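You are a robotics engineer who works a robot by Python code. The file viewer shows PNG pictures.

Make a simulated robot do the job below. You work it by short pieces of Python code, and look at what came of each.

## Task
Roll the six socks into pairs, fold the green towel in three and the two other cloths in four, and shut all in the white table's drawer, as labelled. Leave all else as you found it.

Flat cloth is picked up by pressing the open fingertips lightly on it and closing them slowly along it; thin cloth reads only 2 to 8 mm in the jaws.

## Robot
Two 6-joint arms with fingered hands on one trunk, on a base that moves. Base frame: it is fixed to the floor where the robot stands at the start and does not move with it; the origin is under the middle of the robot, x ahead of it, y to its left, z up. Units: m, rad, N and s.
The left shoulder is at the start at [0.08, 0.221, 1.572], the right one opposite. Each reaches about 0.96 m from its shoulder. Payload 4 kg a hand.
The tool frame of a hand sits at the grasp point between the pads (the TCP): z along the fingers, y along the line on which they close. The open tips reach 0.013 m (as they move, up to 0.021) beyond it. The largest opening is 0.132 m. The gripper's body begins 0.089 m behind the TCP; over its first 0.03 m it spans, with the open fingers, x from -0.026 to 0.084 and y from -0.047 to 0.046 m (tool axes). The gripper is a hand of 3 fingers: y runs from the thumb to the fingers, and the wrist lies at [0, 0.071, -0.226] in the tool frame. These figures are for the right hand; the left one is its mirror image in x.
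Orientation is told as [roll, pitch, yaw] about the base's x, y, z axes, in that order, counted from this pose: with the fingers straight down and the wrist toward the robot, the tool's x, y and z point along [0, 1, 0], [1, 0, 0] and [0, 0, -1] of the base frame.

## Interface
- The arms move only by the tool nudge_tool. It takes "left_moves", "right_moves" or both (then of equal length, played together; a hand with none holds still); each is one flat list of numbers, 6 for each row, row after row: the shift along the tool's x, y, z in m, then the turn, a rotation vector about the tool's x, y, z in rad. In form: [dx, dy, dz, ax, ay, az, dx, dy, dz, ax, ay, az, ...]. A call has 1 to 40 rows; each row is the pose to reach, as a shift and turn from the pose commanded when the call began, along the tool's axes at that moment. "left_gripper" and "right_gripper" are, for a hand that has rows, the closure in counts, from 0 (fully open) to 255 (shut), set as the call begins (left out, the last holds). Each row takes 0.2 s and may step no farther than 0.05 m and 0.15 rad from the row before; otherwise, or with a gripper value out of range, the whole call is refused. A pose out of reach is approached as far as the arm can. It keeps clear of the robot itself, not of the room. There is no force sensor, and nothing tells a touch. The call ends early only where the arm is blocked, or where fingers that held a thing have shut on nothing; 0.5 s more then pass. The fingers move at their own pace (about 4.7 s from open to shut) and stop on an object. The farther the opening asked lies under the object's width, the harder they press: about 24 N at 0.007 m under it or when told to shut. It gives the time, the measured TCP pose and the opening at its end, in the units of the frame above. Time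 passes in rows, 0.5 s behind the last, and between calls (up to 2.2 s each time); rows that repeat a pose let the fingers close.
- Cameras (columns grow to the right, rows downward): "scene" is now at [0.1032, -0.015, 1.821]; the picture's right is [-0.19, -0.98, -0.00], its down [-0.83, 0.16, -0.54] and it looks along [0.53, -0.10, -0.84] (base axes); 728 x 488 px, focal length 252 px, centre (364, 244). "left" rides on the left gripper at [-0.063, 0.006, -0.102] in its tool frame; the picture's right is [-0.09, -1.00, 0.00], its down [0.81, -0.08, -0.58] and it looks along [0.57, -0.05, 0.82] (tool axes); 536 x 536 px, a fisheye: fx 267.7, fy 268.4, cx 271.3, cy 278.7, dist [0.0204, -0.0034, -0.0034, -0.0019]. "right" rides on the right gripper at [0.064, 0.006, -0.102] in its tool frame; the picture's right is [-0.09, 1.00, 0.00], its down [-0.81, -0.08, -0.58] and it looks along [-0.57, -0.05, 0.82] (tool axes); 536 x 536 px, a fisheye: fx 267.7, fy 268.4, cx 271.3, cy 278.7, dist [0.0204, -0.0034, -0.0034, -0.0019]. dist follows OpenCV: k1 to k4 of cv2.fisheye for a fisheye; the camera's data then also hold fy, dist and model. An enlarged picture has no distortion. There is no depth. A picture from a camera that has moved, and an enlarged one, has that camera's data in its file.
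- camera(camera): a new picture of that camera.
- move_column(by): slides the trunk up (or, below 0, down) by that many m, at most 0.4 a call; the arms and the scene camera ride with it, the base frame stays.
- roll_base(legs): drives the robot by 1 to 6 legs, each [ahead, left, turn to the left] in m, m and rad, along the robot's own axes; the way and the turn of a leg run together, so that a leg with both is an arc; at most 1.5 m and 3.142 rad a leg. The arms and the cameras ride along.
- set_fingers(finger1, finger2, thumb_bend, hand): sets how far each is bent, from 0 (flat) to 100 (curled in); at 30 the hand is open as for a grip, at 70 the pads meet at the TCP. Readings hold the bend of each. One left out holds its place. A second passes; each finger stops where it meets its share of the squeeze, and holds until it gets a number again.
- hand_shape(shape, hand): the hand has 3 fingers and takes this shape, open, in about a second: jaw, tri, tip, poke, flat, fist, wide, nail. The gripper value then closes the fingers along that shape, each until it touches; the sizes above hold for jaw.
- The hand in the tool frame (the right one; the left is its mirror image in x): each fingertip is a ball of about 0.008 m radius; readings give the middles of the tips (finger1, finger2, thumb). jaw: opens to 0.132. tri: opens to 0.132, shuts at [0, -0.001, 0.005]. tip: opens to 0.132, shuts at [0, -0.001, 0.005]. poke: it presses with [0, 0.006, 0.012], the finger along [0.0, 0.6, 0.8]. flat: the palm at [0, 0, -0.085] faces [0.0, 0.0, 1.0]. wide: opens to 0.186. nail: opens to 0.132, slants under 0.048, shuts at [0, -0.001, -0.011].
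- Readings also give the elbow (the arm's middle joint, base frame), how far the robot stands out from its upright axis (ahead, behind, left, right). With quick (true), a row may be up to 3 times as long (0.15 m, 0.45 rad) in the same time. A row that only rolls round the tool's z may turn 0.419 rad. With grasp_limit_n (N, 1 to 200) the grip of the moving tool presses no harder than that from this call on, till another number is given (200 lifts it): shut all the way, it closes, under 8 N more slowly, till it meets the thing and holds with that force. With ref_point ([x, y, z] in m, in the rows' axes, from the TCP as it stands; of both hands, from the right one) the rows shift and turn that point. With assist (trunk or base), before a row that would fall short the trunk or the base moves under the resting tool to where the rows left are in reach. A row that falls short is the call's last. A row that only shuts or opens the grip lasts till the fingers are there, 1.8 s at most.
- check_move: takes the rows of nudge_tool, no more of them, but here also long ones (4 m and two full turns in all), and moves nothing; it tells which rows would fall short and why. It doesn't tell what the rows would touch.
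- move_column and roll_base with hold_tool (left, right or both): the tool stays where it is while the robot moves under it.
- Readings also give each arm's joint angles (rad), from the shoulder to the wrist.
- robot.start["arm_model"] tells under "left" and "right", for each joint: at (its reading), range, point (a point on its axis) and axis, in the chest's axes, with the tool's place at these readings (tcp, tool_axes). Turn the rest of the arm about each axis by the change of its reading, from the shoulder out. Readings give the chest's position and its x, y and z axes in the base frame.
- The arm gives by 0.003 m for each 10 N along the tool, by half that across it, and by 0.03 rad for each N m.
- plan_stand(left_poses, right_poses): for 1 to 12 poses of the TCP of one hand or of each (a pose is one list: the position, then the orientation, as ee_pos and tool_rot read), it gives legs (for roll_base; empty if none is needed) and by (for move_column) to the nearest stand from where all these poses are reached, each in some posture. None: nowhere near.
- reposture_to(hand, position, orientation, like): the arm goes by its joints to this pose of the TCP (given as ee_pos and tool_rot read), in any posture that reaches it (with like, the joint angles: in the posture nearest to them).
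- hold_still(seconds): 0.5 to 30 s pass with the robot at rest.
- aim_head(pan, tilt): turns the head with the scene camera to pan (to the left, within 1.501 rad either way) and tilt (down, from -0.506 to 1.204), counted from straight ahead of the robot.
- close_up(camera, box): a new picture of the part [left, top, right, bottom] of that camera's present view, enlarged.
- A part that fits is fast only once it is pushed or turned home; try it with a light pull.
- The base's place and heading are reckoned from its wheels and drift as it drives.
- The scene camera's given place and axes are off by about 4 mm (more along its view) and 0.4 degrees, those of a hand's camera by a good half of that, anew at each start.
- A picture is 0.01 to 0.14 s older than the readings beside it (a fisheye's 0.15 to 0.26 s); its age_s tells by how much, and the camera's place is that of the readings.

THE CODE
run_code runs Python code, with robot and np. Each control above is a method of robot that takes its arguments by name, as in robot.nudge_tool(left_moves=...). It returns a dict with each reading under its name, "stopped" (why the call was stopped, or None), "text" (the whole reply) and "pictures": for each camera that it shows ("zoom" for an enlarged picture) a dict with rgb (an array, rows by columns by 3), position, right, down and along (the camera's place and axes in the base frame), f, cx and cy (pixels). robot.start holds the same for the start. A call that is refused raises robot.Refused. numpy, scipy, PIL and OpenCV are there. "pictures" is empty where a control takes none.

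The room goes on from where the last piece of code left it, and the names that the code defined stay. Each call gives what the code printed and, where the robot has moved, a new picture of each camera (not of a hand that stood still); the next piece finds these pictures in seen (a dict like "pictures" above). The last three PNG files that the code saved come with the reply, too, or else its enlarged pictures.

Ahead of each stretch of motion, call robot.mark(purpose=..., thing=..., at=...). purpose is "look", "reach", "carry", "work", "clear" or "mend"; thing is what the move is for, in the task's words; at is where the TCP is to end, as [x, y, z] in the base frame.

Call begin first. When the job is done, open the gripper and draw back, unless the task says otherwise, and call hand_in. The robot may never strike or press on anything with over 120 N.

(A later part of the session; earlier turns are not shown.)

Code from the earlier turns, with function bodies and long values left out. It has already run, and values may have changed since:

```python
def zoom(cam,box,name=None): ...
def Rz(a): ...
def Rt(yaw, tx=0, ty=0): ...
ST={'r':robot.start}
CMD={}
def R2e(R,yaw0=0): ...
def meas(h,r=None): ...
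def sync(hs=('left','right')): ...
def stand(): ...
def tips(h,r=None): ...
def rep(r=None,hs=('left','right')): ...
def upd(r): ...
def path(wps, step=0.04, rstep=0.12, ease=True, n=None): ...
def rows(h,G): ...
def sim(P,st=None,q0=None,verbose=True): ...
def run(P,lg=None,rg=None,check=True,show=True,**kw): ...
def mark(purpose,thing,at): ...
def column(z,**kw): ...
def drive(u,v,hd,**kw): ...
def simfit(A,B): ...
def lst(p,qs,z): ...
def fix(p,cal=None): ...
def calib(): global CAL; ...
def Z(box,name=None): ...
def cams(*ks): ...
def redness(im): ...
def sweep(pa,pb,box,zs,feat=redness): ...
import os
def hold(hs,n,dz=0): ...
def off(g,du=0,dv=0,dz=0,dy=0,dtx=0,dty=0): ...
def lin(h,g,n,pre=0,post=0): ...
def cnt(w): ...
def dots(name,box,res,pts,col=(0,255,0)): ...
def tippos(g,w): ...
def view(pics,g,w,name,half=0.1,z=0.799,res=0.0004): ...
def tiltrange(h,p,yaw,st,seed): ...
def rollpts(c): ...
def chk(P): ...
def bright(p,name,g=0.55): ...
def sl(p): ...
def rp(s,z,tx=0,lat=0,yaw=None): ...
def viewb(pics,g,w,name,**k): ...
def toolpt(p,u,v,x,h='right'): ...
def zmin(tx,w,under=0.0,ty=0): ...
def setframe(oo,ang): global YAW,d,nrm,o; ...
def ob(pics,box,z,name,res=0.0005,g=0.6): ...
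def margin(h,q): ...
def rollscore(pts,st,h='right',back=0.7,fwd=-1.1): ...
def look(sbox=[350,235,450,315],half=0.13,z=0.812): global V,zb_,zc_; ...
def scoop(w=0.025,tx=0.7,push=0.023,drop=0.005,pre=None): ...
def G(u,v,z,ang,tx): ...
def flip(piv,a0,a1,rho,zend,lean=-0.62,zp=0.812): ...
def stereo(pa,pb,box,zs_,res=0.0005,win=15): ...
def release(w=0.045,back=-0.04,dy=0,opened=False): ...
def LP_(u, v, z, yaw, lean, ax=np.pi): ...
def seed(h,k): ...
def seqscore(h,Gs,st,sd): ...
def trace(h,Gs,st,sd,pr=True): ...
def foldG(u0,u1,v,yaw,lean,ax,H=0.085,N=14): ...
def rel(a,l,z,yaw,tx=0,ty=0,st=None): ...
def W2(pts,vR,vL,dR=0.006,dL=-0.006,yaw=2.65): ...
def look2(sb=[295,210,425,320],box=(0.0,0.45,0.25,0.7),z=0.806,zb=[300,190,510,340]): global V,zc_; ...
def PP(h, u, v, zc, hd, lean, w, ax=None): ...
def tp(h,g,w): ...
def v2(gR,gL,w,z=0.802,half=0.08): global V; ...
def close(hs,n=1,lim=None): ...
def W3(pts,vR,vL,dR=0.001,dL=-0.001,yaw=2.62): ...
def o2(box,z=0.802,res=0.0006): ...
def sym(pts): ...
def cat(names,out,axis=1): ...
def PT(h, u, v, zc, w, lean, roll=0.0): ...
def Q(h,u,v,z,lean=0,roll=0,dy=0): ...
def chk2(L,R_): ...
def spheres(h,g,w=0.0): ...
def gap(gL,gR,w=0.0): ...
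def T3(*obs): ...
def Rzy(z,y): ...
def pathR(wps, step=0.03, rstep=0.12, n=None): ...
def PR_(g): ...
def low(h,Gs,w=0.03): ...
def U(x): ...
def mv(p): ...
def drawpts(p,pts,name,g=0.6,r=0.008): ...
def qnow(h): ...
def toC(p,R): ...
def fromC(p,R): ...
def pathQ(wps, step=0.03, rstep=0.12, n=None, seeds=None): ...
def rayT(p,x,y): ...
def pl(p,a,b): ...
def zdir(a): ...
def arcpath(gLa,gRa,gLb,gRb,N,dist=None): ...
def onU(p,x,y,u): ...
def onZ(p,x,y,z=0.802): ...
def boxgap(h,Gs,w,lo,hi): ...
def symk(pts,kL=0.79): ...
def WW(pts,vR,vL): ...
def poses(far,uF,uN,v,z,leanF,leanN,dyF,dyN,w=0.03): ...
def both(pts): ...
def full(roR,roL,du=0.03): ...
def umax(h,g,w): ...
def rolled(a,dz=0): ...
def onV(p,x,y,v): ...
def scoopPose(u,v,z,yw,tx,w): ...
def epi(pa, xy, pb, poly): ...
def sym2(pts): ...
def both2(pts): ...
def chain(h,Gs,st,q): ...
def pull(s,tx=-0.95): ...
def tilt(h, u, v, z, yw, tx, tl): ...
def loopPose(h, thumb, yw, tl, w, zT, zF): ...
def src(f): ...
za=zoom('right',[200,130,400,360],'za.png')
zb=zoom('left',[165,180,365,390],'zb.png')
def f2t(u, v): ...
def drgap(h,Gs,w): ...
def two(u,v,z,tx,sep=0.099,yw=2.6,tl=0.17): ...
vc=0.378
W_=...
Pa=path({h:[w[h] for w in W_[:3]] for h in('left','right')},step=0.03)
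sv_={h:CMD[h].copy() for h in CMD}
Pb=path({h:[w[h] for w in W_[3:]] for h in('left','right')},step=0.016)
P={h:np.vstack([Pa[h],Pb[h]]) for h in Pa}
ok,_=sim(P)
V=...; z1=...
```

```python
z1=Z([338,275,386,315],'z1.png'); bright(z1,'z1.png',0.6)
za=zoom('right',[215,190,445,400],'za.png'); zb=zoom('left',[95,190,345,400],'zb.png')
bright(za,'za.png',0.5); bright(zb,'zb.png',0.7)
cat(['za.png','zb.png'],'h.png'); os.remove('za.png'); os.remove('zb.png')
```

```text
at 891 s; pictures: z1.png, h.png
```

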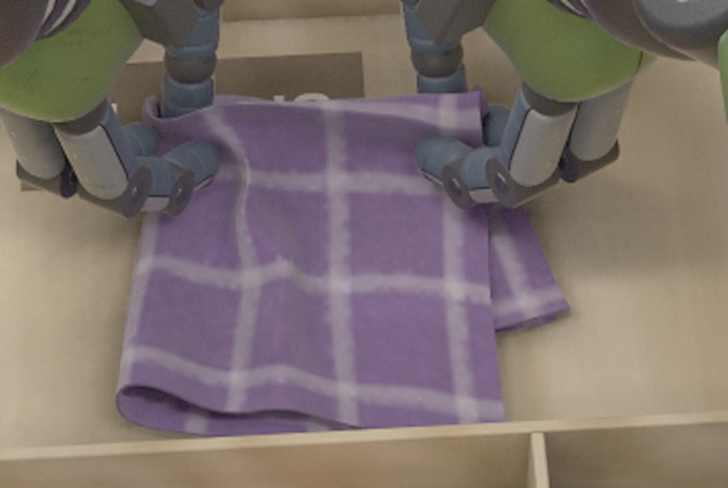

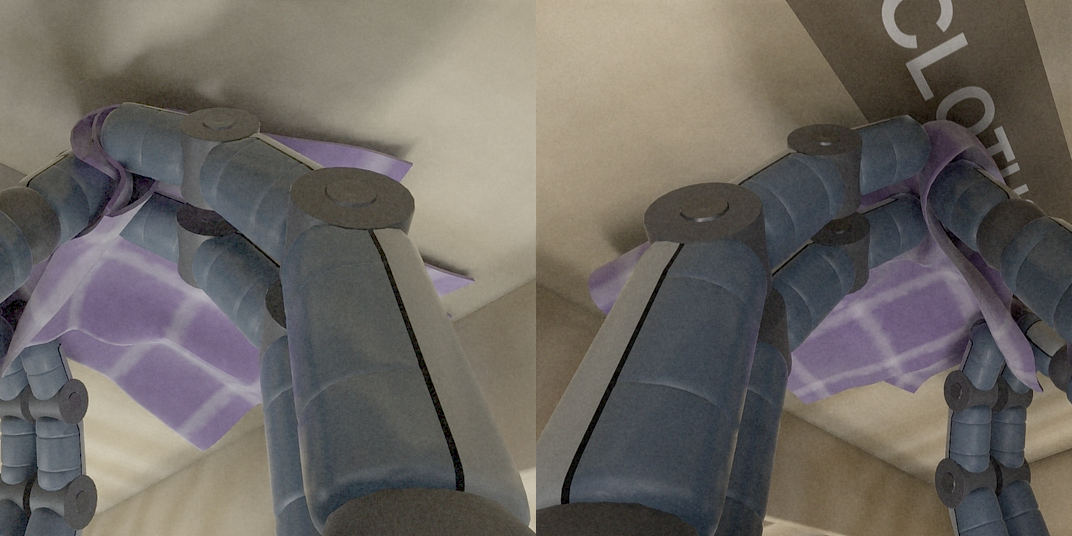

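```python
za=zoom('right',[150,200,250,300],'za.png'); zb=zoom('left',[300,220,400,320],'zb.png')
bright(za,'za.png',0.45); bright(zb,'zb.png',0.6)
cat(['za.png','zb.png'],'h.png'); os.remove('za.png'); os.remove('zb.png')
print(T3((V['left'],358,275),(V['right'],189,237)))
print(T3((V['left'],358,275),(z1,362,53)),T3((V['right'],189,237),(z1,362,53)))
```

```text
(array([-0.0059,  0.3616,  0.6715]), array([0.0024, 0.0024]))
(array([-0.0091,  0.3615,  0.6701]), array([0.0011, 0.0011])) (array([-0.0056,  0.3629,  0.6681]), array([0.0032, 0.0032]))
at 891 s; pictures: h.png
```

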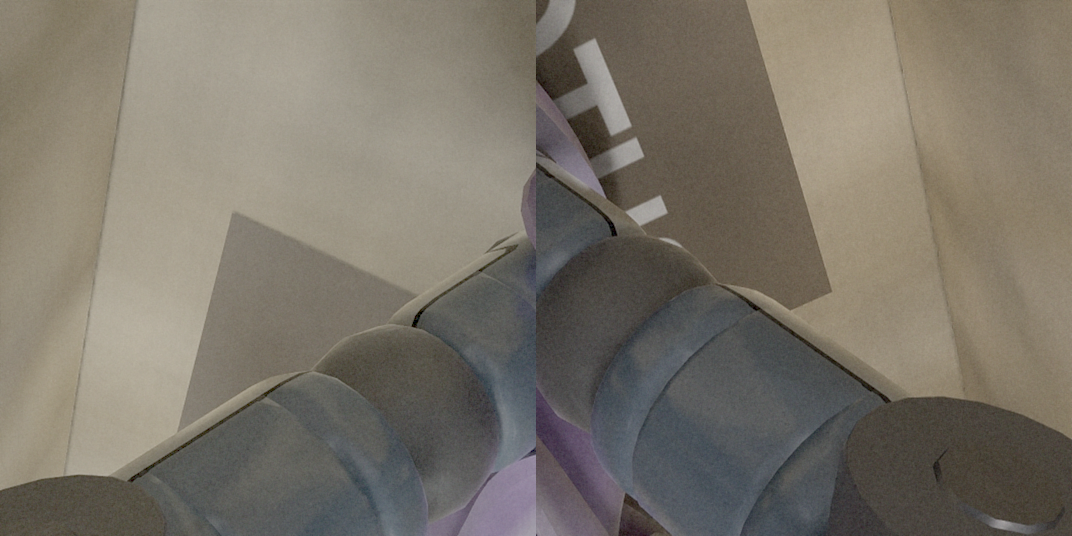

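```python
print(T3((za,233,211),(zb,832-536,291)))
print(T3((za,233,211),(zb,832-536,291),(z1,362,53)))
for zf in(0.666,0.670):
    print(zf,onZ(za,233,211,zf),onZ(zb,296,291,zf),onZ(z1,362,53,zf))
    print(' wall',onZ(za,135,0,zf),onZ(za,66,470,zf),onZ(zb,888-536,0,zf),onZ(zb,962-536,390,zf))
print('corners',[onZ(z1,x,y,0.673) for x,y in[(568,310),(503,425),(118,400),(495,330)]])
```

```text
(array([-0.0055,  0.3616,  0.671 ]), array([0.0018, 0.0018]))
(array([-0.0066,  0.3618,  0.6698]), array([0.0033, 0.0009, 0.003 ]))
0.666 [-0.0025  0.367   0.666 ] [-0.006   0.3557  0.666 ] [-0.0077  0.3618  0.666 ]
 wall [0.0142 0.3446 0.666 ] [0.0099 0.4351 0.666 ] [0.0074 0.4028 0.666 ] [0.0111 0.3185 0.666 ]
0.67 [-0.0034  0.3631  0.67  ] [-0.0071  0.3608  0.67  ] [-0.0103  0.3618  0.67  ]
 wall [0.0128 0.3415 0.67  ] [0.0087 0.429  0.67  ] [0.0059 0.4063 0.67  ] [0.0095 0.3248 0.67  ]
corners [array([-0.114 ,  0.2941,  0.673 ]), array([-0.155 ,  0.3173,  0.673 ]), array([-0.1449,  0.4424,  0.673 ]), array([-0.121 ,  0.3187,  0.673 ])]
at 891 s; pictures: none, as the robot has not moved
```

```python
ZFL=0.670
def byF(u,v,zlow,tx,w,sep=0.099):
    T_=two(0,v,0,tx,sep); o_={}
    for h in T_:
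        t_=tp(h,T_[h],w); g=T_[h].copy(); g[0]+=u-(t_[:2,0].mean()-f2t(0,g[1])); g[2]+=zlow-t_[:,2].min(); o_[h]=g
    return o_
print({h:tp(h,CMD[h],0).round(4) for h in CMD})
W_=[byF(-0.057,vc,0.6865,0.2,0.008),byF(-0.054,vc,0.6855,0.3,0.02),byF(-0.051,vc,0.685,0.42,0.03),byF(-0.046,vc,0.686,0.55,0.03)]
for w,ww in zip(W_,(0.008,0.02,0.03,0.03)): print(w['left'].round(3),drgap('left',[w['left']],ww),gap(w['left'],w['right'],ww), tp('left',w['left'],ww)[2].round(3))
up1={h:off(W_[-1][h],du=-0.002,dz=0.03) for h in CMD}; print(drgap('left',[up1['left']],0.03))
up2={h:off(W_[-1][h],du=-0.02,dz=0.08) for h in CMD}; print(drgap('left',[up2['left']],0.03))
P={h:np.array([W_[0][h],W_[1][h],W_[2][h],W_[2][h],W_[3][h],W_[3][h]]) for h in CMD}
sim(P)
```

```text
{'left': array([[-0.0529,  0.4403,  0.6898],
       [-0.0645,  0.4196,  0.6933],
       [-0.0448,  0.4227,  0.6948]]), 'right': array([[-0.0482,  0.3157,  0.6898],
       [-0.0614,  0.3355,  0.6933],
       [-0.0415,  0.3338,  0.6948]])}
[-0.048  0.427  0.696  2.674  0.285  0.152] {'back': 0.013, 'top': 0.03, 'div': 0.071, 'floor': 0.012, 'sideR': 0.3, 'sideL': 0.189, 'front': 0.2, 'd1': 0.142, 'd2': 0.1} (0.053, (12, 12)) [-0.037  0.421  0.695]
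[-0.041  0.427  0.699  2.69   0.384  0.157] {'back': 0.008, 'top': 0.021, 'div': 0.072, 'floor': 0.011, 'sideR': 0.302, 'sideL': 0.176, 'front': 0.185, 'd1': 0.144, 'd2': 0.1} (0.058, (12, 12)) [-0.024  0.419  0.701]
[-0.035  0.427  0.702  2.711  0.502  0.166] {'back': 0.007, 'top': 0.015, 'div': 0.072, 'floor': 0.011, 'sideR': 0.302, 'sideL': 0.161, 'front': 0.167, 'd1': 0.146, 'd2': 0.084} (0.058, (13, 13)) [-0.015  0.417  0.709]
[-0.032  0.427  0.705  2.738  0.63   0.18 ] {'back': 0.008, 'top': 0.017, 'div': 0.063, 'floor': 0.012, 'sideR': 0.304, 'sideL': 0.146, 'front': 0.145, 'd1': 0.146, 'd2': 0.064} (0.063, (13, 13)) [-0.012  0.418  0.715]
{'back': 0.012, 'top': 0.018, 'div': 0.077, 'floor': 0.042, 'sideR': 0.304, 'sideL': 0.16, 'front': 0.155, 'd1': 0.149, 'd2': 0.094}
{'back': 0.048, 'top': 0.037, 'div': 0.093, 'floor': 0.092, 'sideR': 0.308, 'sideL': 0.189, 'front': 0.169, 'd1': 0.149, 'd2': 0.112}
 sim left rows 6 margin,row,joint (np.float64(0.7), 0, 5) max dq 0.43 lowest elbow/wrist 0.844  [] end [-0.15  0.34  0.87  1.8  -0.43  1.36]
 sim right rows 6 margin,row,joint (np.float64(0.75), 5, 2) max dq 0.37 lowest elbow/wrist 0.845  [] end [-0.08  0.32  0.9   1.73 -0.5   1.41]
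at 891 s; pictures: none, as the robot has not moved
```

```python
W_=[byF(-0.057,vc,0.6865,0.18,0.004),byF(-0.056,vc,0.686,0.24,0.012),byF(-0.054,vc,0.6855,0.3,0.02),byF(-0.053,vc,0.685,0.36,0.026),byF(-0.051,vc,0.685,0.42,0.028)]
P={h:np.array([w[h] for w in W_]+[W_[-1][h]]) for h in CMD}
sim(P)
mark('clear','purple cloth',W_[-1]['left'])
run(P,lg=cnt(0.028),rg=cnt(0.028))
z1=Z([338,270,392,315],'z1.png'); bright(z1,'z1.png',0.6)
```

```text
sim left rows 6 margin,row,joint (np.float64(0.67), 0, 5) max dq 0.18 lowest elbow/wrist 0.864  [] end [-0.16  0.36  0.9   1.37 -0.42  1.78]
 sim right rows 6 margin,row,joint (np.float64(0.74), 0, 5) max dq 0.16 lowest elbow/wrist 0.864  [] end [-0.09  0.35  0.93  1.36 -0.49  1.77]
l [-0.0351  0.4273  0.7011  2.7117  0.501   0.166 ] err [ 0.0005 -0.0002 -0.0006] w 0.0293 tipz [0.6848 0.6882 0.7085] bend [62.0, 62.0, 61.0] q [-0.16  0.36  0.92  1.36 -0.42  1.79]
r [-0.0317  0.3286  0.7013 -2.6363  0.501  -0.168 ] err [ 0.0007  0.0001 -0.0004] w 0.0285 tipz [0.6853 0.6893 0.7091] bend [61.0, 62.0, 61.0] q [-0.09  0.34  0.94  1.35 -0.49  1.78]
t 892.4 stand [-0.726  0.369  0.04   1.339]
at 892 s; pictures: scene, right, left, z1.png
```

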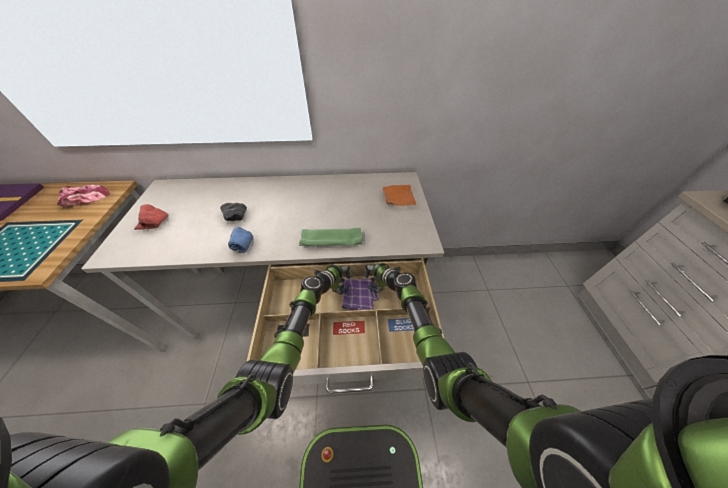

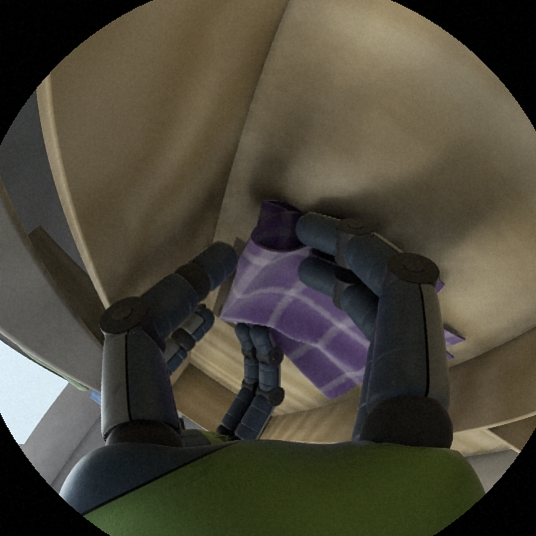

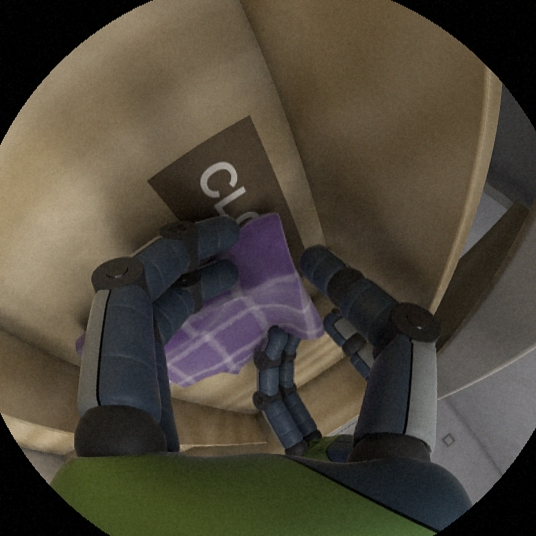

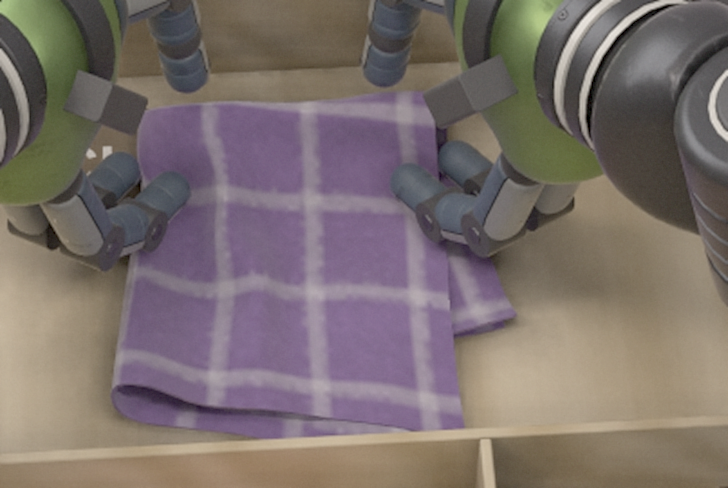

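```python
za=zoom('right',[235,185,345,295],'za.png'); zb=zoom('right',[390,260,490,380],'zb.png')
bright(za,'za.png',0.4); bright(zb,'zb.png',0.5)
cat(['za.png','zb.png'],'h.png'); os.remove('za.png'); os.remove('zb.png')
V=cams()
print('scene corners',[onZ(z1,x,y,0.674) for x,y in[(515,318),(465,432),(113,400),(455,335),(143,108),(432,92)]])
```

```text
scene corners [array([-0.1095,  0.2931,  0.674 ]), array([-0.1555,  0.3137,  0.674 ]), array([-0.1414,  0.4424,  0.674 ]), array([-0.1164,  0.3159,  0.674 ]), array([-0.0152,  0.436 ,  0.674 ]), array([-0.0089,  0.321 ,  0.674 ])]
at 892 s; pictures: h.png
```

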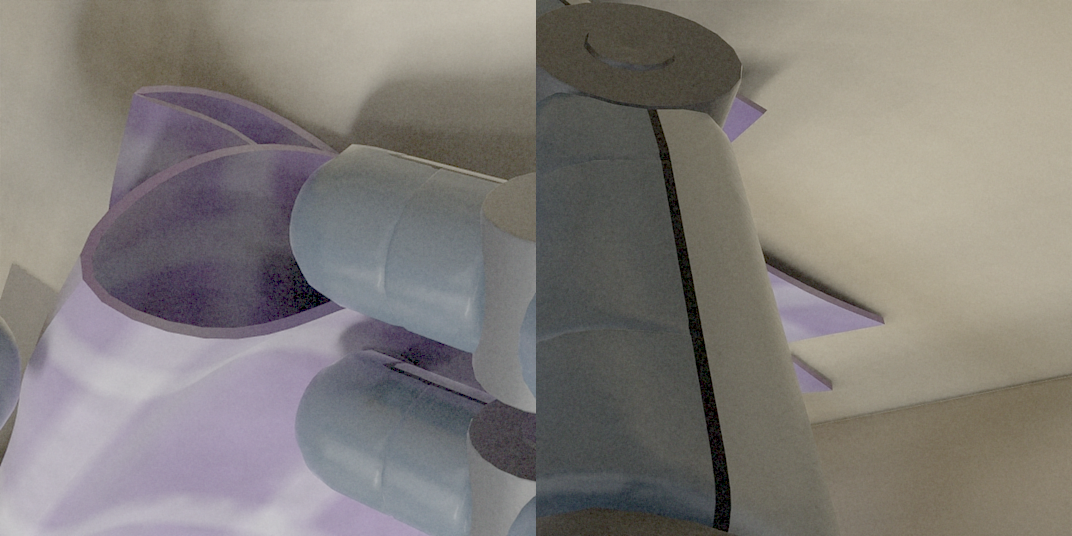

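```python
def tipPose(h,R_,w,idx,pt):
    g=np.r_[0,0,0,R2e(R_,CMD[h][3])]; t_=tp(h,g,w); g[:3]=np.array(pt)-t_[idx]; return g
wPin=0.075
for yw in(2.8,2.9,3.0,3.1):
    g=tipPose('left',Rt(yw,0.0,0),wPin,2,(-0.038,0.420,ZFL+0.0095))
    ok,qs=sim({'left':lin('left',g,8)},verbose=False)
    print(yw,g.round(3),tp('left',g,wPin).round(3).tolist(),ok,margin('left',qs['left']).round(2),drgap('left',[g],wPin))
gPin=tipPose('left',Rt(3.0,0.0,0),wPin,2,(-0.038,0.420,ZFL+0.0095))
for yw,tx,tl in((2.6,0.0,0.4),(2.3,0.0,0.4),(2.6,-0.15,0.4),(2.4,-0.1,0.45)):
    R_=Rt(*tilt('right',0,0,0,yw,tx,tl)[3:])
    for pt in((-0.105,0.300,ZFL+0.008),(-0.137,0.309,ZFL+0.008)):
        g=tipPose('right',R_,0.0,0,pt); ok,qs=sim({'right':lin('right',g,8)},verbose=False)
        dg=drgap('right',[g],0.0)
        print(yw,tx,tl,tp('right',g,0).round(3).tolist(),ok,margin('right',qs['right']).min().round(2),qs['right'].round(2),dg['div'],dg['top'],dg['sideR'],gap(gPin,g,0.075)[0])
```

```text
2.8 [-0.081  0.435  0.684  2.8    0.     0.   ] [[-0.12, 0.462, 0.68], [-0.128, 0.439, 0.68], [-0.038, 0.42, 0.68]] False [1.57 0.88 0.88 2.78 1.34 0.  ] {'back': 0.018, 'top': 0.041, 'div': 0.03, 'floor': 0.005, 'sideR': 0.285, 'sideL': 0.217, 'front': 0.209, 'd1': 0.123, 'd2': 0.061}
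2.9 [-0.082  0.431  0.684  2.9    0.     0.   ] [[-0.123, 0.453, 0.68], [-0.129, 0.43, 0.68], [-0.038, 0.42, 0.68]] False [1.55 0.88 0.88 2.82 1.34 0.  ] {'back': 0.018, 'top': 0.04, 'div': 0.028, 'floor': 0.005, 'sideR': 0.279, 'sideL': 0.219, 'front': 0.206, 'd1': 0.113, 'd2': 0.065}
3.0 [-0.083  0.426  0.684  3.     0.     0.   ] [[-0.126, 0.445, 0.68], [-0.13, 0.421, 0.68], [-0.038, 0.42, 0.68]] False [1.52 0.9  0.87 2.69 1.32 0.  ] {'back': 0.018, 'top': 0.04, 'div': 0.027, 'floor': 0.005, 'sideR': 0.274, 'sideL': 0.222, 'front': 0.203, 'd1': 0.103, 'd2': 0.072}
3.1 [-0.083  0.422  0.684  3.1    0.     0.   ] [[-0.128, 0.436, 0.68], [-0.129, 0.412, 0.68], [-0.038, 0.42, 0.68]] False [1.5  0.93 0.83 2.58 1.3  0.  ] {'back': 0.017, 'top': 0.04, 'div': 0.027, 'floor': 0.005, 'sideR': 0.269, 'sideL': 0.226, 'front': 0.202, 'd1': 0.093, 'd2': 0.079}
2.6 0.0 0.4 [[-0.105, 0.3, 0.678], [-0.117, 0.319, 0.686], [-0.097, 0.317, 0.685]] True 0.67 [-0.04  0.3   1.05  0.91 -0.79  2.33] 0.019 0.077 0.082 0.065
2.6 0.0 0.4 [[-0.137, 0.309, 0.678], [-0.149, 0.328, 0.686], [-0.129, 0.326, 0.685]] True 0.61 [-0.07  0.2   1.19  0.87 -0.79  2.4 ] -0.003 0.109 0.092 0.057
2.3 0.0 0.4 [[-0.105, 0.3, 0.678], [-0.123, 0.315, 0.684], [-0.103, 0.318, 0.686]] True 0.77 [-0.01  0.34  0.98  1.08 -0.96  1.95] 0.017 0.062 0.075 0.054
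2.3 0.0 0.4 [[-0.137, 0.309, 0.678], [-0.155, 0.324, 0.684], [-0.135, 0.327, 0.686]] True 0.66 [-0.03  0.23  1.13  1.05 -0.96  2.01] -0.006 0.094 0.08 0.046
2.6 -0.15 0.4 [[-0.105, 0.3, 0.678], [-0.117, 0.319, 0.686], [-0.098, 0.318, 0.683]] True 0.56 [-0.07  0.4   0.95  0.77 -0.87  2.44] 0.026 0.061 0.091 0.055
2.6 -0.15 0.4 [[-0.137, 0.309, 0.678], [-0.149, 0.328, 0.686], [-0.13, 0.327, 0.683]] True 0.49 [-0.09  0.29  1.11  0.73 -0.9   2.51] 0.002 0.092 0.101 0.047
2.4 -0.1 0.45 [[-0.105, 0.3, 0.678], [-0.121, 0.316, 0.686], [-0.101, 0.318, 0.685]] True 0.81 [-0.02  0.38  0.94  0.99 -0.94  2.11] 0.021 0.057 0.085 0.059
2.4 -0.1 0.45 [[-0.137, 0.309, 0.678], [-0.153, 0.325, 0.686], [-0.133, 0.327, 0.685]] True 0.7 [-0.05  0.27  1.1   0.95 -0.96  2.18] -0.002 0.089 0.09 0.049
at 892 s; pictures: none, as the robot has not moved
```

```python
def pinPose(yw,tl,w,fin,dzT=0.001):
    best=None
    for tx in np.arange(-0.2,0.2,0.004):
        R_=Rt(*tilt('left',0,0,0,yw,tx,tl)[3:]); g=tipPose('left',R_,w,0,fin); t_=tp('left',g,w); t_[2]-=R_[:,2]*0.001
        e=abs(t_[2,2]-t_[0,2]-dzT)
        if best is None or e<best[0]: best=(e,g)
    return best[1]
for yw in(2.9,3.05,3.2):
  for tl in(0.2,0.3,0.4,0.5):
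    g=pinPose(yw,tl,wPin,(-0.128,0.433,ZFL+0.0085))
    ok,qs=sim({'left':lin('left',g,8)},verbose=False); dg=drgap('left',[g],wPin)
    print(yw,tl,tp('left',g,wPin).round(3).tolist(),ok,margin('left',qs['left']).min().round(2),qs['left'].round(2),dg['back'],dg['div'],dg['floor'])
for yw,tx,tl in((2.7,-0.3,0.45),(2.5,-0.3,0.45),(2.8,-0.25,0.5),(2.9,-0.3,0.5)):
    R_=Rt(*tilt('right',0,0,0,yw,tx,tl)[3:])
    for pt in((-0.105,0.300,ZFL+0.008),(-0.137,0.309,ZFL+0.008)):
        g=tipPose('right',R_,0.0,0,pt); ok,qs=sim({'right':lin('right',g,8)},verbose=False)
        dg=drgap('right',[g],0.0)
        print(yw,tx,tl,tp('right',g,0).round(3).tolist(),ok,margin('right',qs['right']).min().round(2),qs['right'].round(2),dg['div'],dg['top'],dg['sideR'],gap(gPin,g,0.075)[0])
```

```text
2.9 0.2 [[-0.128, 0.433, 0.678], [-0.134, 0.41, 0.683], [-0.043, 0.399, 0.678]] False 0.0 [-0.27  0.48  0.86  0.25 -0.68  3.  ] 0.019 0.026 0.005
2.9 0.3 [[-0.128, 0.433, 0.678], [-0.134, 0.411, 0.685], [-0.043, 0.398, 0.679]] True 0.06 [-0.23  0.5   0.82  0.42 -0.69  2.94] 0.018 0.027 0.005
2.9 0.4 [[-0.128, 0.433, 0.678], [-0.134, 0.412, 0.688], [-0.044, 0.397, 0.679]] True 0.18 [-0.19  0.53  0.74  0.59 -0.71  2.82] 0.016 0.028 0.005
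2.9 0.5 [[-0.128, 0.433, 0.678], [-0.134, 0.413, 0.69], [-0.044, 0.396, 0.679]] True 0.32 [-0.15  0.59  0.61  0.77 -0.72  2.68] 0.015 0.028 0.005
3.05 0.2 [[-0.128, 0.433, 0.678], [-0.13, 0.41, 0.683], [-0.039, 0.412, 0.679]] False 0.0 [-0.28  0.46  0.89  0.1  -0.66  3.  ] 0.016 0.029 0.005
3.05 0.3 [[-0.128, 0.433, 0.678], [-0.13, 0.41, 0.686], [-0.039, 0.412, 0.679]] False 0.0 [-0.23  0.47  0.87  0.28 -0.66  3.  ] 0.014 0.03 0.005
3.05 0.4 [[-0.128, 0.433, 0.678], [-0.13, 0.411, 0.688], [-0.039, 0.411, 0.679]] False 0.0 [-0.19  0.48  0.82  0.47 -0.66  3.  ] 0.013 0.03 0.005
3.05 0.5 [[-0.128, 0.433, 0.678], [-0.13, 0.412, 0.69], [-0.039, 0.41, 0.679]] True 0.09 [-0.15  0.51  0.74  0.66 -0.67  2.91] 0.012 0.031 0.005
3.2 0.2 [[-0.128, 0.433, 0.678], [-0.127, 0.41, 0.683], [-0.036, 0.426, 0.678]] False 0.0 [-0.28  0.47  0.9  -0.06 -0.68  3.  ] 0.014 0.029 0.005
3.2 0.3 [[-0.128, 0.433, 0.678], [-0.127, 0.41, 0.686], [-0.036, 0.426, 0.678]] False 0.0 [-0.24  0.45  0.91  0.11 -0.65  3.  ] 0.014 0.029 0.005
3.2 0.4 [[-0.128, 0.433, 0.678], [-0.127, 0.411, 0.688], [-0.037, 0.426, 0.678]] False 0.0 [-0.2   0.44  0.89  0.29 -0.63  3.  ] 0.013 0.028 0.005
3.2 0.5 [[-0.128, 0.433, 0.678], [-0.127, 0.412, 0.69], [-0.037, 0.425, 0.679]] False 0.0 [-0.15  0.44  0.86  0.49 -0.62  3.  ] 0.013 0.028 0.005
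2.7 -0.3 0.45 [[-0.105, 0.3, 0.678], [-0.115, 0.32, 0.687], [-0.096, 0.318, 0.681]] True 0.44 [-0.07  0.52  0.76  0.7  -0.92  2.56] 0.036 0.044 0.089 0.05
2.7 -0.3 0.45 [[-0.137, 0.309, 0.678], [-0.147, 0.329, 0.687], [-0.128, 0.327, 0.681]] True 0.36 [-0.09  0.4   0.96  0.65 -0.97  2.64] 0.006 0.075 0.099 0.046
2.5 -0.3 0.45 [[-0.105, 0.3, 0.678], [-0.119, 0.317, 0.686], [-0.1, 0.319, 0.682]] True 0.66 [-0.07  0.51  0.78  0.77 -0.98  2.34] 0.032 0.041 0.102 0.049
2.5 -0.3 0.45 [[-0.137, 0.309, 0.678], [-0.151, 0.326, 0.686], [-0.132, 0.328, 0.682]] True 0.58 [-0.09  0.39  0.98  0.73 -1.01  2.42] 0.003 0.073 0.112 0.038
2.8 -0.25 0.5 [[-0.105, 0.3, 0.678], [-0.113, 0.32, 0.689], [-0.094, 0.316, 0.682]] True 0.38 [-0.04  0.49  0.8   0.75 -0.88  2.62] 0.035 0.046 0.076 0.062
2.8 -0.25 0.5 [[-0.137, 0.309, 0.678], [-0.145, 0.329, 0.689], [-0.126, 0.325, 0.682]] True 0.3 [-0.07  0.36  0.99  0.7  -0.92  2.7 ] 0.007 0.078 0.087 0.057
2.9 -0.3 0.5 [[-0.105, 0.3, 0.678], [-0.111, 0.32, 0.689], [-0.093, 0.316, 0.681]] True 0.27 [-0.05  0.54  0.71  0.69 -0.88  2.73] 0.04 0.038 0.074 0.063
2.9 -0.3 0.5 [[-0.137, 0.309, 0.678], [-0.143, 0.329, 0.689], [-0.125, 0.325, 0.681]] True 0.18 [-0.07  0.41  0.93  0.64 -0.93  2.82] 0.01 0.07 0.084 0.054
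at 892 s; pictures: none, as the robot has not moved
```

```python
gPin=pinPose(3.05,0.52,wPin,(-0.128,0.434,ZFL+0.0085))
res=[]
for yw in(2.6,2.75,2.9,3.0):
  for tx in(-0.2,-0.1,0.0):
    for tl in(0.5,0.6,0.7):
      R_=Rt(*tilt('right',0,0,0,yw,tx,tl)[3:])
      g0=tipPose('right',R_,0.0,0,(-0.105,0.300,ZFL+0.008)); g=tipPose('right',R_,0.0,0,(-0.137,0.312,ZFL+0.008))
      ok,qs=sim({'right':np.vstack([lin('right',g0,6),[g]])},verbose=False)
      d0=drgap('right',[g0,g],0.0); t_=tp('right',g,0)
      if ok and d0['div']>0.002: print(yw,tx,tl,(t_[1:,2]-t_[0,2]).round(4),margin('right',qs['right']).min().round(2),d0['div'],d0['sideR'],d0['floor'],d0['top'])
```

```text
2.6 -0.2 0.5 [0.0099 0.006 ] 0.56 0.003 0.084 0.004 0.056
2.6 -0.2 0.6 [0.0116 0.0077] 0.65 0.003 0.072 0.004 0.058
2.75 -0.2 0.5 [0.0106 0.0054] 0.37 0.006 0.076 0.004 0.053
2.75 -0.2 0.6 [0.0125 0.007 ] 0.47 0.004 0.068 0.004 0.053
2.75 -0.2 0.7 [0.0143 0.0086] 0.58 0.004 0.053 0.004 0.053
2.9 -0.2 0.5 [0.0112 0.0046] 0.18 0.005 0.07 0.004 0.049
2.9 -0.2 0.6 [0.0132 0.0061] 0.28 0.004 0.062 0.004 0.049
2.9 -0.2 0.7 [0.015  0.0075] 0.39 0.003 0.056 0.004 0.05
3.0 -0.2 0.5 [0.0114 0.004 ] 0.05 0.006 0.067 0.004 0.047
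3.0 -0.2 0.6 [0.0134 0.0053] 0.15 0.004 0.059 0.004 0.047
3.0 -0.2 0.7 [0.0153 0.0066] 0.26 0.003 0.053 0.004 0.047
at 892 s; pictures: none, as the robot has not moved
```

```python
RF=Rt(*tilt('right',0,0,0,2.7,-0.2,0.58)[3:])
gF0=tipPose('right',RF,0.0,0,(-0.105,0.301,ZFL+0.008))
midL=0.5*(CMD['left']+gPin); midL[2]=0.712; midR=0.5*(CMD['right']+gF0); midR[2]=0.712
P=path({'left':[midL,off(gPin,dz=0.010)],'right':[midR,off(gF0,dz=0.008)]},step=0.012,rstep=0.075)
ok,_=sim(P); print(chk(P),len(P['left']))
ws=np.minimum(wPin,0.029+0.028*0.2*np.arange(1,len(P['left'])+1))
print([min(drgap('left',[g],w)[k] for k in('back','top','floor')) for g,w in zip(P['left'],ws)])
print(drgap('right',P['right'],0.02), min(gap(a,b,0.05)[0] for a,b in zip(P['left'],P['right'])))
if ok:
    mark('reach','purple cloth',gF0)
    run(P,lg=cnt(wPin),rg=255)
    z1=Z([338,270,392,315],'z1.png'); bright(z1,'z1.png',0.6)
```

```text
sim left rows 11 margin,row,joint (np.float64(0.07), 10, 5) max dq 0.22 lowest elbow/wrist 0.872  [] end [-0.14  0.5   0.79  0.66 -0.71  2.93]
 sim right rows 11 margin,row,joint (np.float64(0.57), 10, 5) max dq 0.13 lowest elbow/wrist 0.870  [] end [-0.01  0.44  0.86  0.93 -0.92  2.44]
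True 11
[0.008, 0.009, 0.01, 0.009, 0.009, 0.007, 0.006, 0.006, 0.008, 0.011, 0.012]
{'back': 0.012, 'top': 0.02, 'div': 0.029, 'floor': 0.011, 'sideR': 0.073, 'sideL': 0.392, 'front': 0.17, 'd1': 0.033, 'd2': 0.201} 0.052
l [-0.0835  0.42    0.6959  2.9977 -0.063   0.522 ] err [-0.      0.0003 -0.    ] w 0.0749 tipz [0.6885 0.7002 0.689 ] bend [47.0, 47.0, 48.0] q [-0.14  0.49  0.81  0.66 -0.72  2.93]
r [-0.1024  0.3113  0.6971 -2.6623  0.066  -0.518 ] err [-0.0003 -0.0002  0.0003] w 0.0 tipz [0.6865 0.6986 0.6936] bend [72.0, 72.0, 70.0] q [-0.01  0.42  0.89  0.92 -0.92  2.45]
t 895.2 stand [-0.726  0.369  0.04   1.339]
at 895 s; pictures: scene, right, left, z1.png
```

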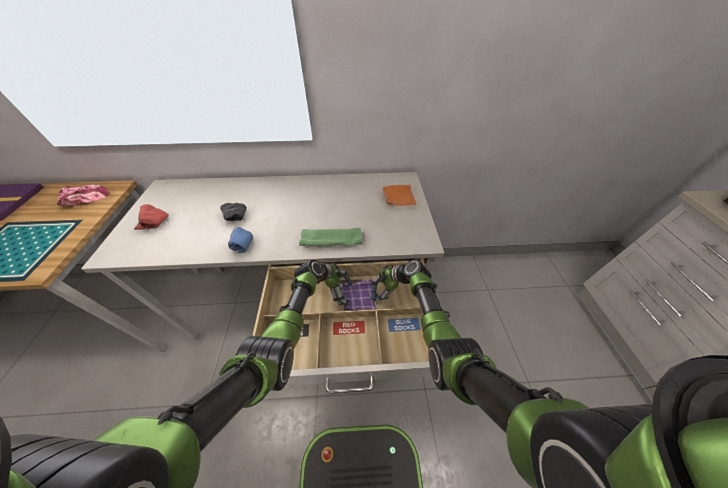

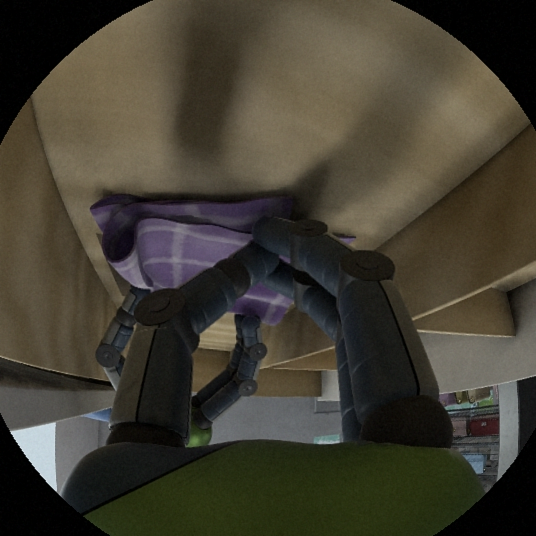

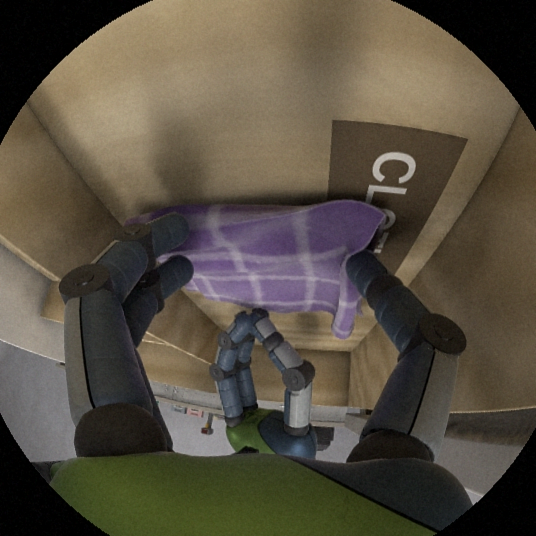

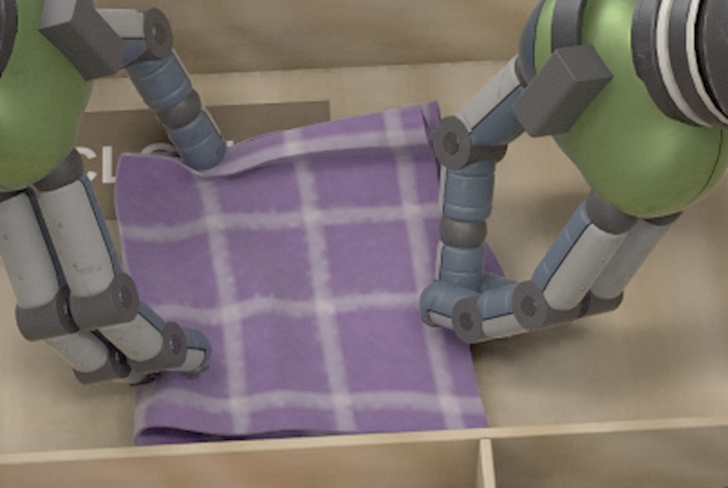

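```python
V=cams()
za=zoom('right',[80,150,380,350],'za.png'); zb=zoom('left',[110,170,410,370],'zb.png')
bright(za,'za.png',0.45); bright(zb,'zb.png',0.7)
cat(['za.png','zb.png'],'h.png'); os.remove('za.png'); os.remove('zb.png')
o2((-0.19,0.02,0.26,0.48),z=0.673,res=0.0004); os.rename('h.png','h2.png')
za=zoom('right',[80,150,380,350],'za.png'); zb=zoom('left',[110,170,410,370],'zb.png')
bright(za,'za.png',0.45); bright(zb,'zb.png',0.7)
cat(['za.png','zb.png'],'h.png'); os.remove('za.png'); os.remove('zb.png')
print([onZ(V['right'],x,y,0.673) for x,y in[(293,198),(355,238),(91,208)]])
print([onZ(V['left'],x,y,0.673) for x,y in[(125,222),(385,215)]])
print([onZ(z1,x,y,0.678) for x,y in[(120,155),(435,103),(135,440),(487,428),(505,278)]])
```

```text
[array([-0.1034,  0.292 ,  0.673 ]), array([-0.1482,  0.3052,  0.673 ]), array([-0.0081,  0.3335,  0.673 ])]
[array([-0.1725,  0.4197,  0.673 ]), array([-0.033 ,  0.4329,  0.673 ])]
[array([-0.0393,  0.4438,  0.678 ]), array([-0.0166,  0.3201,  0.678 ]), array([-0.1592,  0.4334,  0.678 ]), array([-0.156 ,  0.3059,  0.678 ]), array([-0.0948,  0.2963,  0.678 ])]
at 901 s; pictures: h2.png, h.png
```

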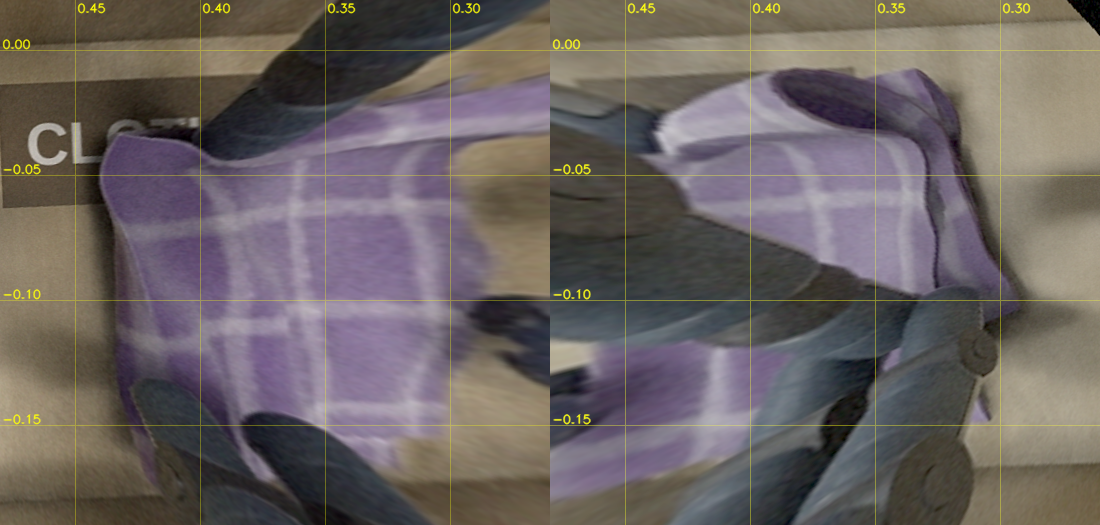

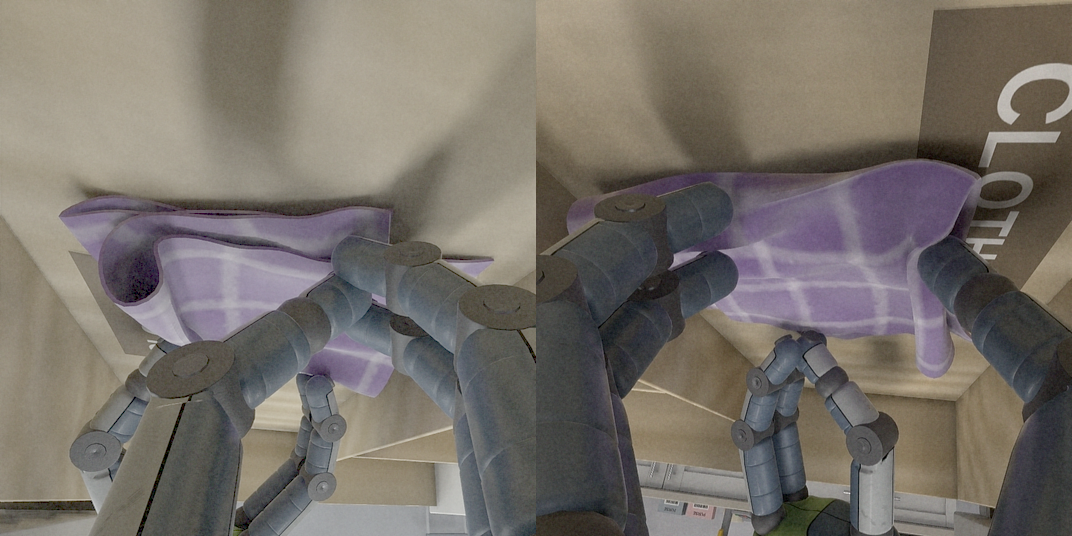

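```python
gPin2=off(gPin,dv=-0.003,dz=-0.0005)
gF0=tipPose('right',RF,0.0,0,(-0.1015,0.3005,ZFL+0.0075))
P={'left':np.array([off(gPin2,dz=0.005),off(gPin2,dz=0.002),gPin2]),'right':np.array([off(gF0,dz=0.006),off(gF0,dz=0.002),gF0])}
mark('work','purple cloth',gF0)
run(P)
gF1=off(gF0,du=-0.017,dv=0.001)
run({'right':lin('right',gF1,4)})
V=cams()
za=zoom('right',[80,150,380,350],'za.png'); zb=zoom('left',[110,170,410,370],'zb.png')
bright(za,'za.png',0.45); bright(zb,'zb.png',0.7)
cat(['za.png','zb.png'],'h.png'); os.remove('za.png'); os.remove('zb.png')
z1=Z([338,270,392,315],'z1.png'); bright(z1,'z1.png',0.6)
```

```text
l [-0.0828  0.4168  0.6906  2.9977 -0.063   0.522 ] err [0.0007 0.0001 0.0052] w 0.0547 tipz [0.6824 0.6944 0.6832] bend [54.0, 54.0, 53.0] q [-0.14  0.52  0.74  0.69 -0.69  2.9 ]
r [-0.0986  0.3112  0.6936 -2.6643  0.07   -0.518 ] err [0.     0.0003 0.0053] w 0.0 tipz [0.6841 0.6956 0.6906] bend [73.0, 72.0, 70.0] q [-0.01  0.45  0.83  0.94 -0.9   2.41]
t 901.9 stand [-0.726  0.369  0.04   1.34 ]
r [-0.1128  0.3117  0.693  -2.6663  0.072  -0.515 ] err [ 0.0028 -0.0002  0.0047] w 0.0 tipz [0.6841 0.695  0.69  ] bend [74.0, 72.0, 70.0] q [-0.01  0.39  0.93  0.92 -0.92  2.45]
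t 903.3 stand [-0.726  0.369  0.04   1.339]
at 906 s; pictures: scene, right, left, h.png, z1.png
```

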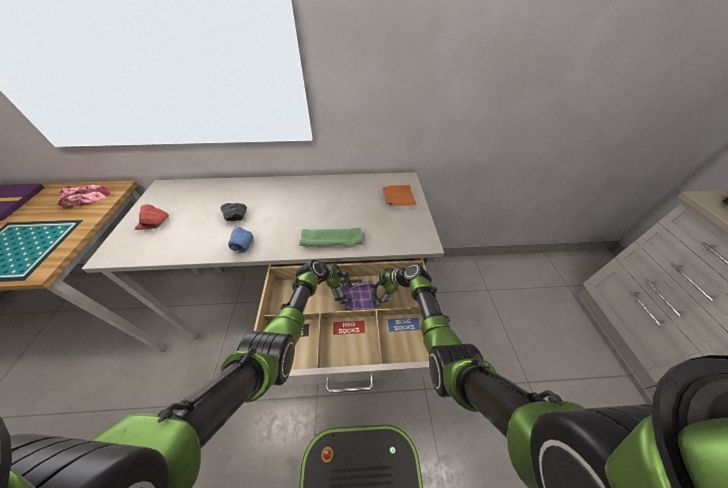

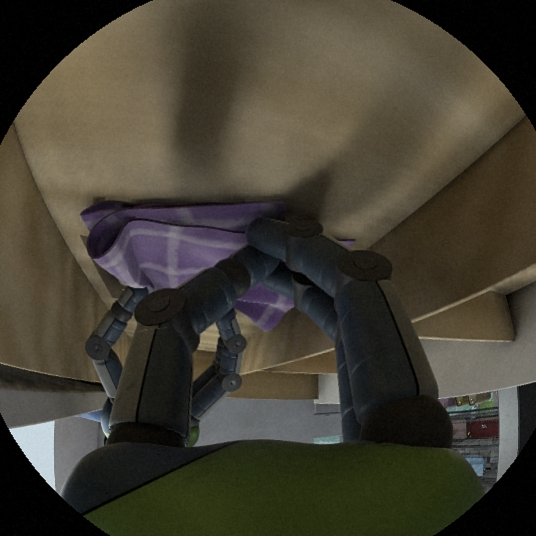

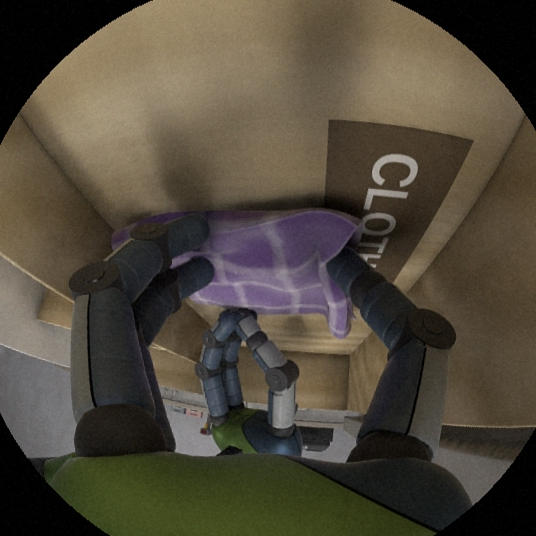

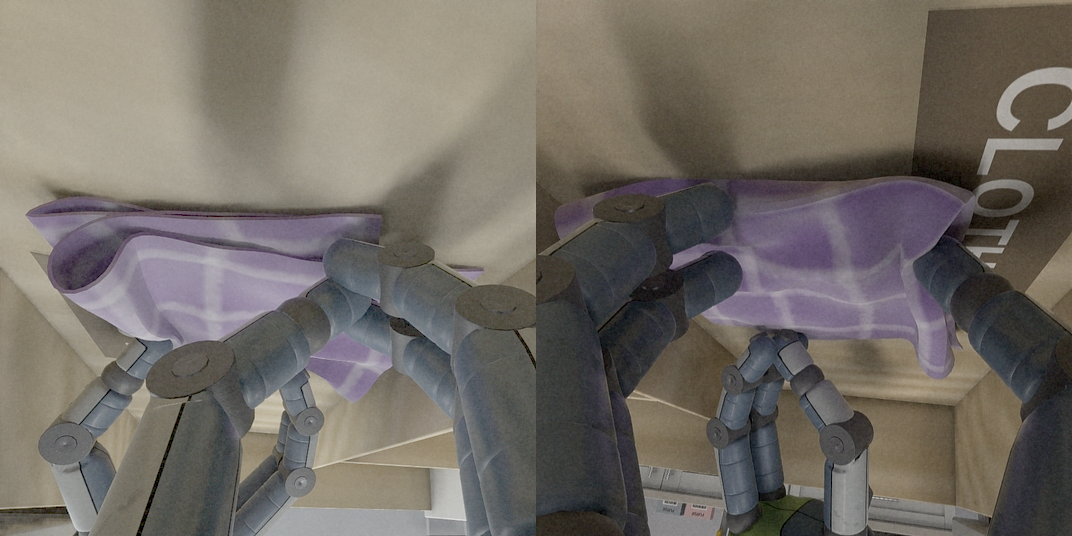

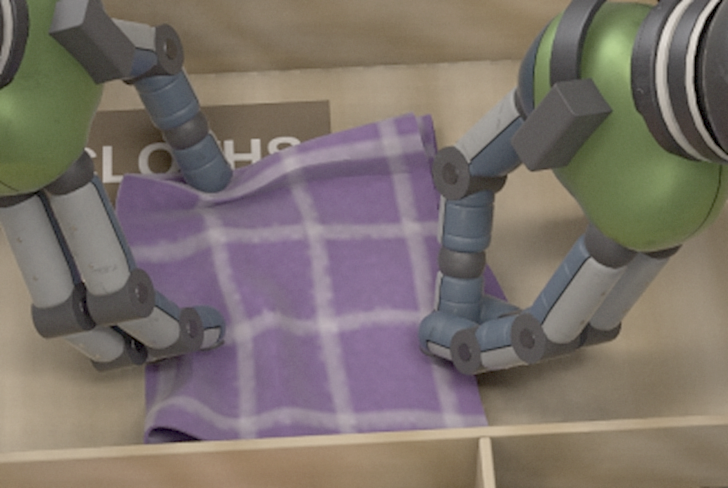

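```python
print('inner',onZ(za,381,215,0.676),'outer4',onZ(za,484,270,0.675),'far',onZ(za,27,212,0.676))
print(tips('right',ST['r']).round(4),tips('left',ST['r']).round(4))
ob(V['right'],(-0.19,0.02,0.26,0.48),0.675,'r.png',0.0004,0.5); ob(z1,(-0.19,0.02,0.26,0.48),0.678,'l.png',0.0004,0.6); cat(['l.png','r.png'],'h.png'); os.remove('l.png'); os.remove('r.png')
print(ST['r']['text'][:900])
```

```text
inner [-0.109  0.289  0.676] outer4 [-0.154   0.3003  0.675 ] far [-0.0158  0.3298  0.676 ]
[[-0.1075  0.3047  0.6841]
 [-0.1213  0.3222  0.695 ]
 [-0.1106  0.3148  0.69  ]] [[-0.1165  0.43    0.6828]
 [-0.1171  0.4079  0.6943]
 [-0.0457  0.4091  0.6841]]
t: 903.3
left_ee_pos: [0.6265, -0.2945, 0.6904]
left_tool_rot: [0.522, -0.066, 2.742]
left_grip_width: 0.0543
left_shape: jaw
left_bend: [53.0, 54.0, 54.0]
left_fingertips: [[-0.0121, 0.0358, 0.0045], [0.0127, 0.0339, 0.0054], [0.0, -0.0371, 0.0045]]
left_joint angles: [-0.143, 0.517, 0.0, 0.742, 0.688, -0.688, 2.899]
left_elbow: [0.322, -0.057, 1.032]
right_ee_pos: [0.5699, -0.3881, 0.693]
right_tool_rot: [-0.515, 0.072, -2.922]
right_grip_width: 0.0
right_shape: jaw
right_bend: [74.0, 72.0, 70.0]
right_fingertips: [[0.012, -0.0008, 0.0035], [-0.0125, 0.0026, 0.0046], [0.0001, -0.0031, 0.0036]]
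right_joint angles: [-0.009, 0.391, 0.0, 0.927, 0.918, -0.915, 2.45]
right_elbow: [0.196, -0.448, 1.007]
right joints allow a turn about the tool's z of: [0.349, -0.698]
trunk travel left (down, up): [-0.592, 0.248]
robot x, y, heading: [-0.0088, -0.1781, -0.216]
stands out: [0.72, 0.29, 0.3, 0.2
at 906 s; pictures: h.png
```

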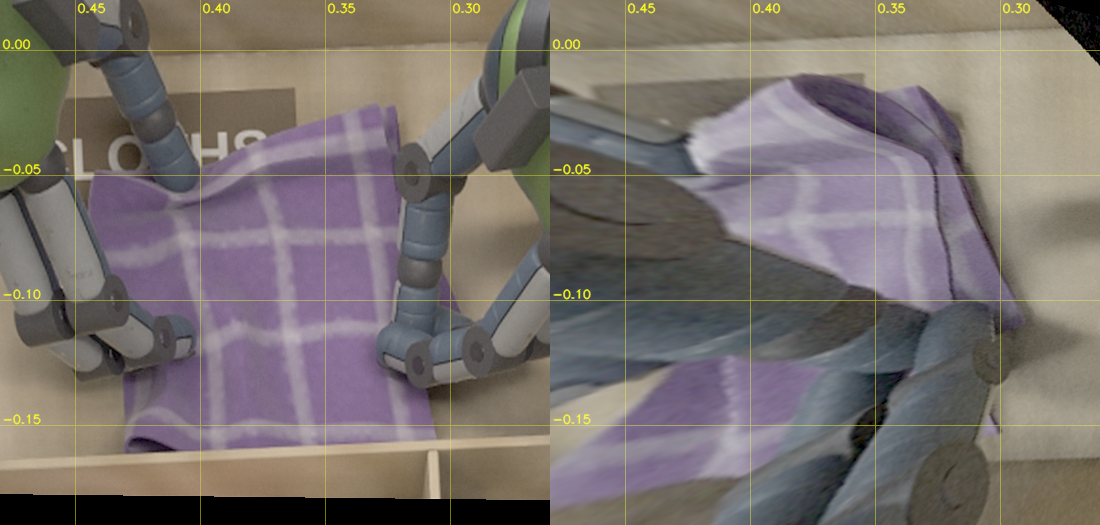

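```python
mark('mend','purple cloth',gF0)
gPin3=off(gPin2,dz=0.0035)
gA_=CMD['right'].copy()
g1_=off(gA_,du=0.003,dz=0.011); g2_=off(gA_,du=0.008,dv=-0.009,dz=0.011); g3_=off(gA_,du=0.008,dv=-0.009,dz=0.0075)
run({'left':np.array([off(gPin2,dz=0.002),gPin3,gPin3]),'right':np.array([g1_,g2_,g3_])})
print(tips('right',ST['r']).round(4),tips('left',ST['r']).round(4))
V=cams()
za=zoom('right',[80,150,380,350],'za.png'); zb=zoom('left',[110,170,410,370],'zb.png')
bright(za,'za.png',0.45); bright(zb,'zb.png',0.7)
cat(['za.png','zb.png'],'h.png'); os.remove('za.png'); os.remove('zb.png')
z1=Z([338,270,392,315],'z1.png'); bright(z1,'z1.png',0.6)
```

```text
l [-0.0823  0.4167  0.6907  2.9977 -0.065   0.522 ] err [0.0013 0.     0.0018] w 0.054 tipz [0.6831 0.6946 0.6844] bend [53.0, 54.0, 54.0] q [-0.14  0.51  0.76  0.68 -0.7   2.91]
r [-0.1076  0.3028  0.6961 -2.6663  0.065  -0.52  ] err [ 0.0001 -0.0001  0.0003] w 0.0 tipz [0.6847 0.6981 0.6931] bend [72.0, 72.0, 70.0] q [ 0.01  0.41  0.92  0.92 -0.94  2.45]
t 907.3 stand [-0.726  0.369  0.04   1.339]
[[-0.1045  0.2961  0.6847]
 [-0.116   0.3132  0.6981]
 [-0.1054  0.3058  0.6931]] [[-0.1171  0.4301  0.6831]
 [-0.1176  0.408   0.6946]
 [-0.0462  0.4092  0.6844]]
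at 910 s; pictures: scene, right, h.png, z1.png
```

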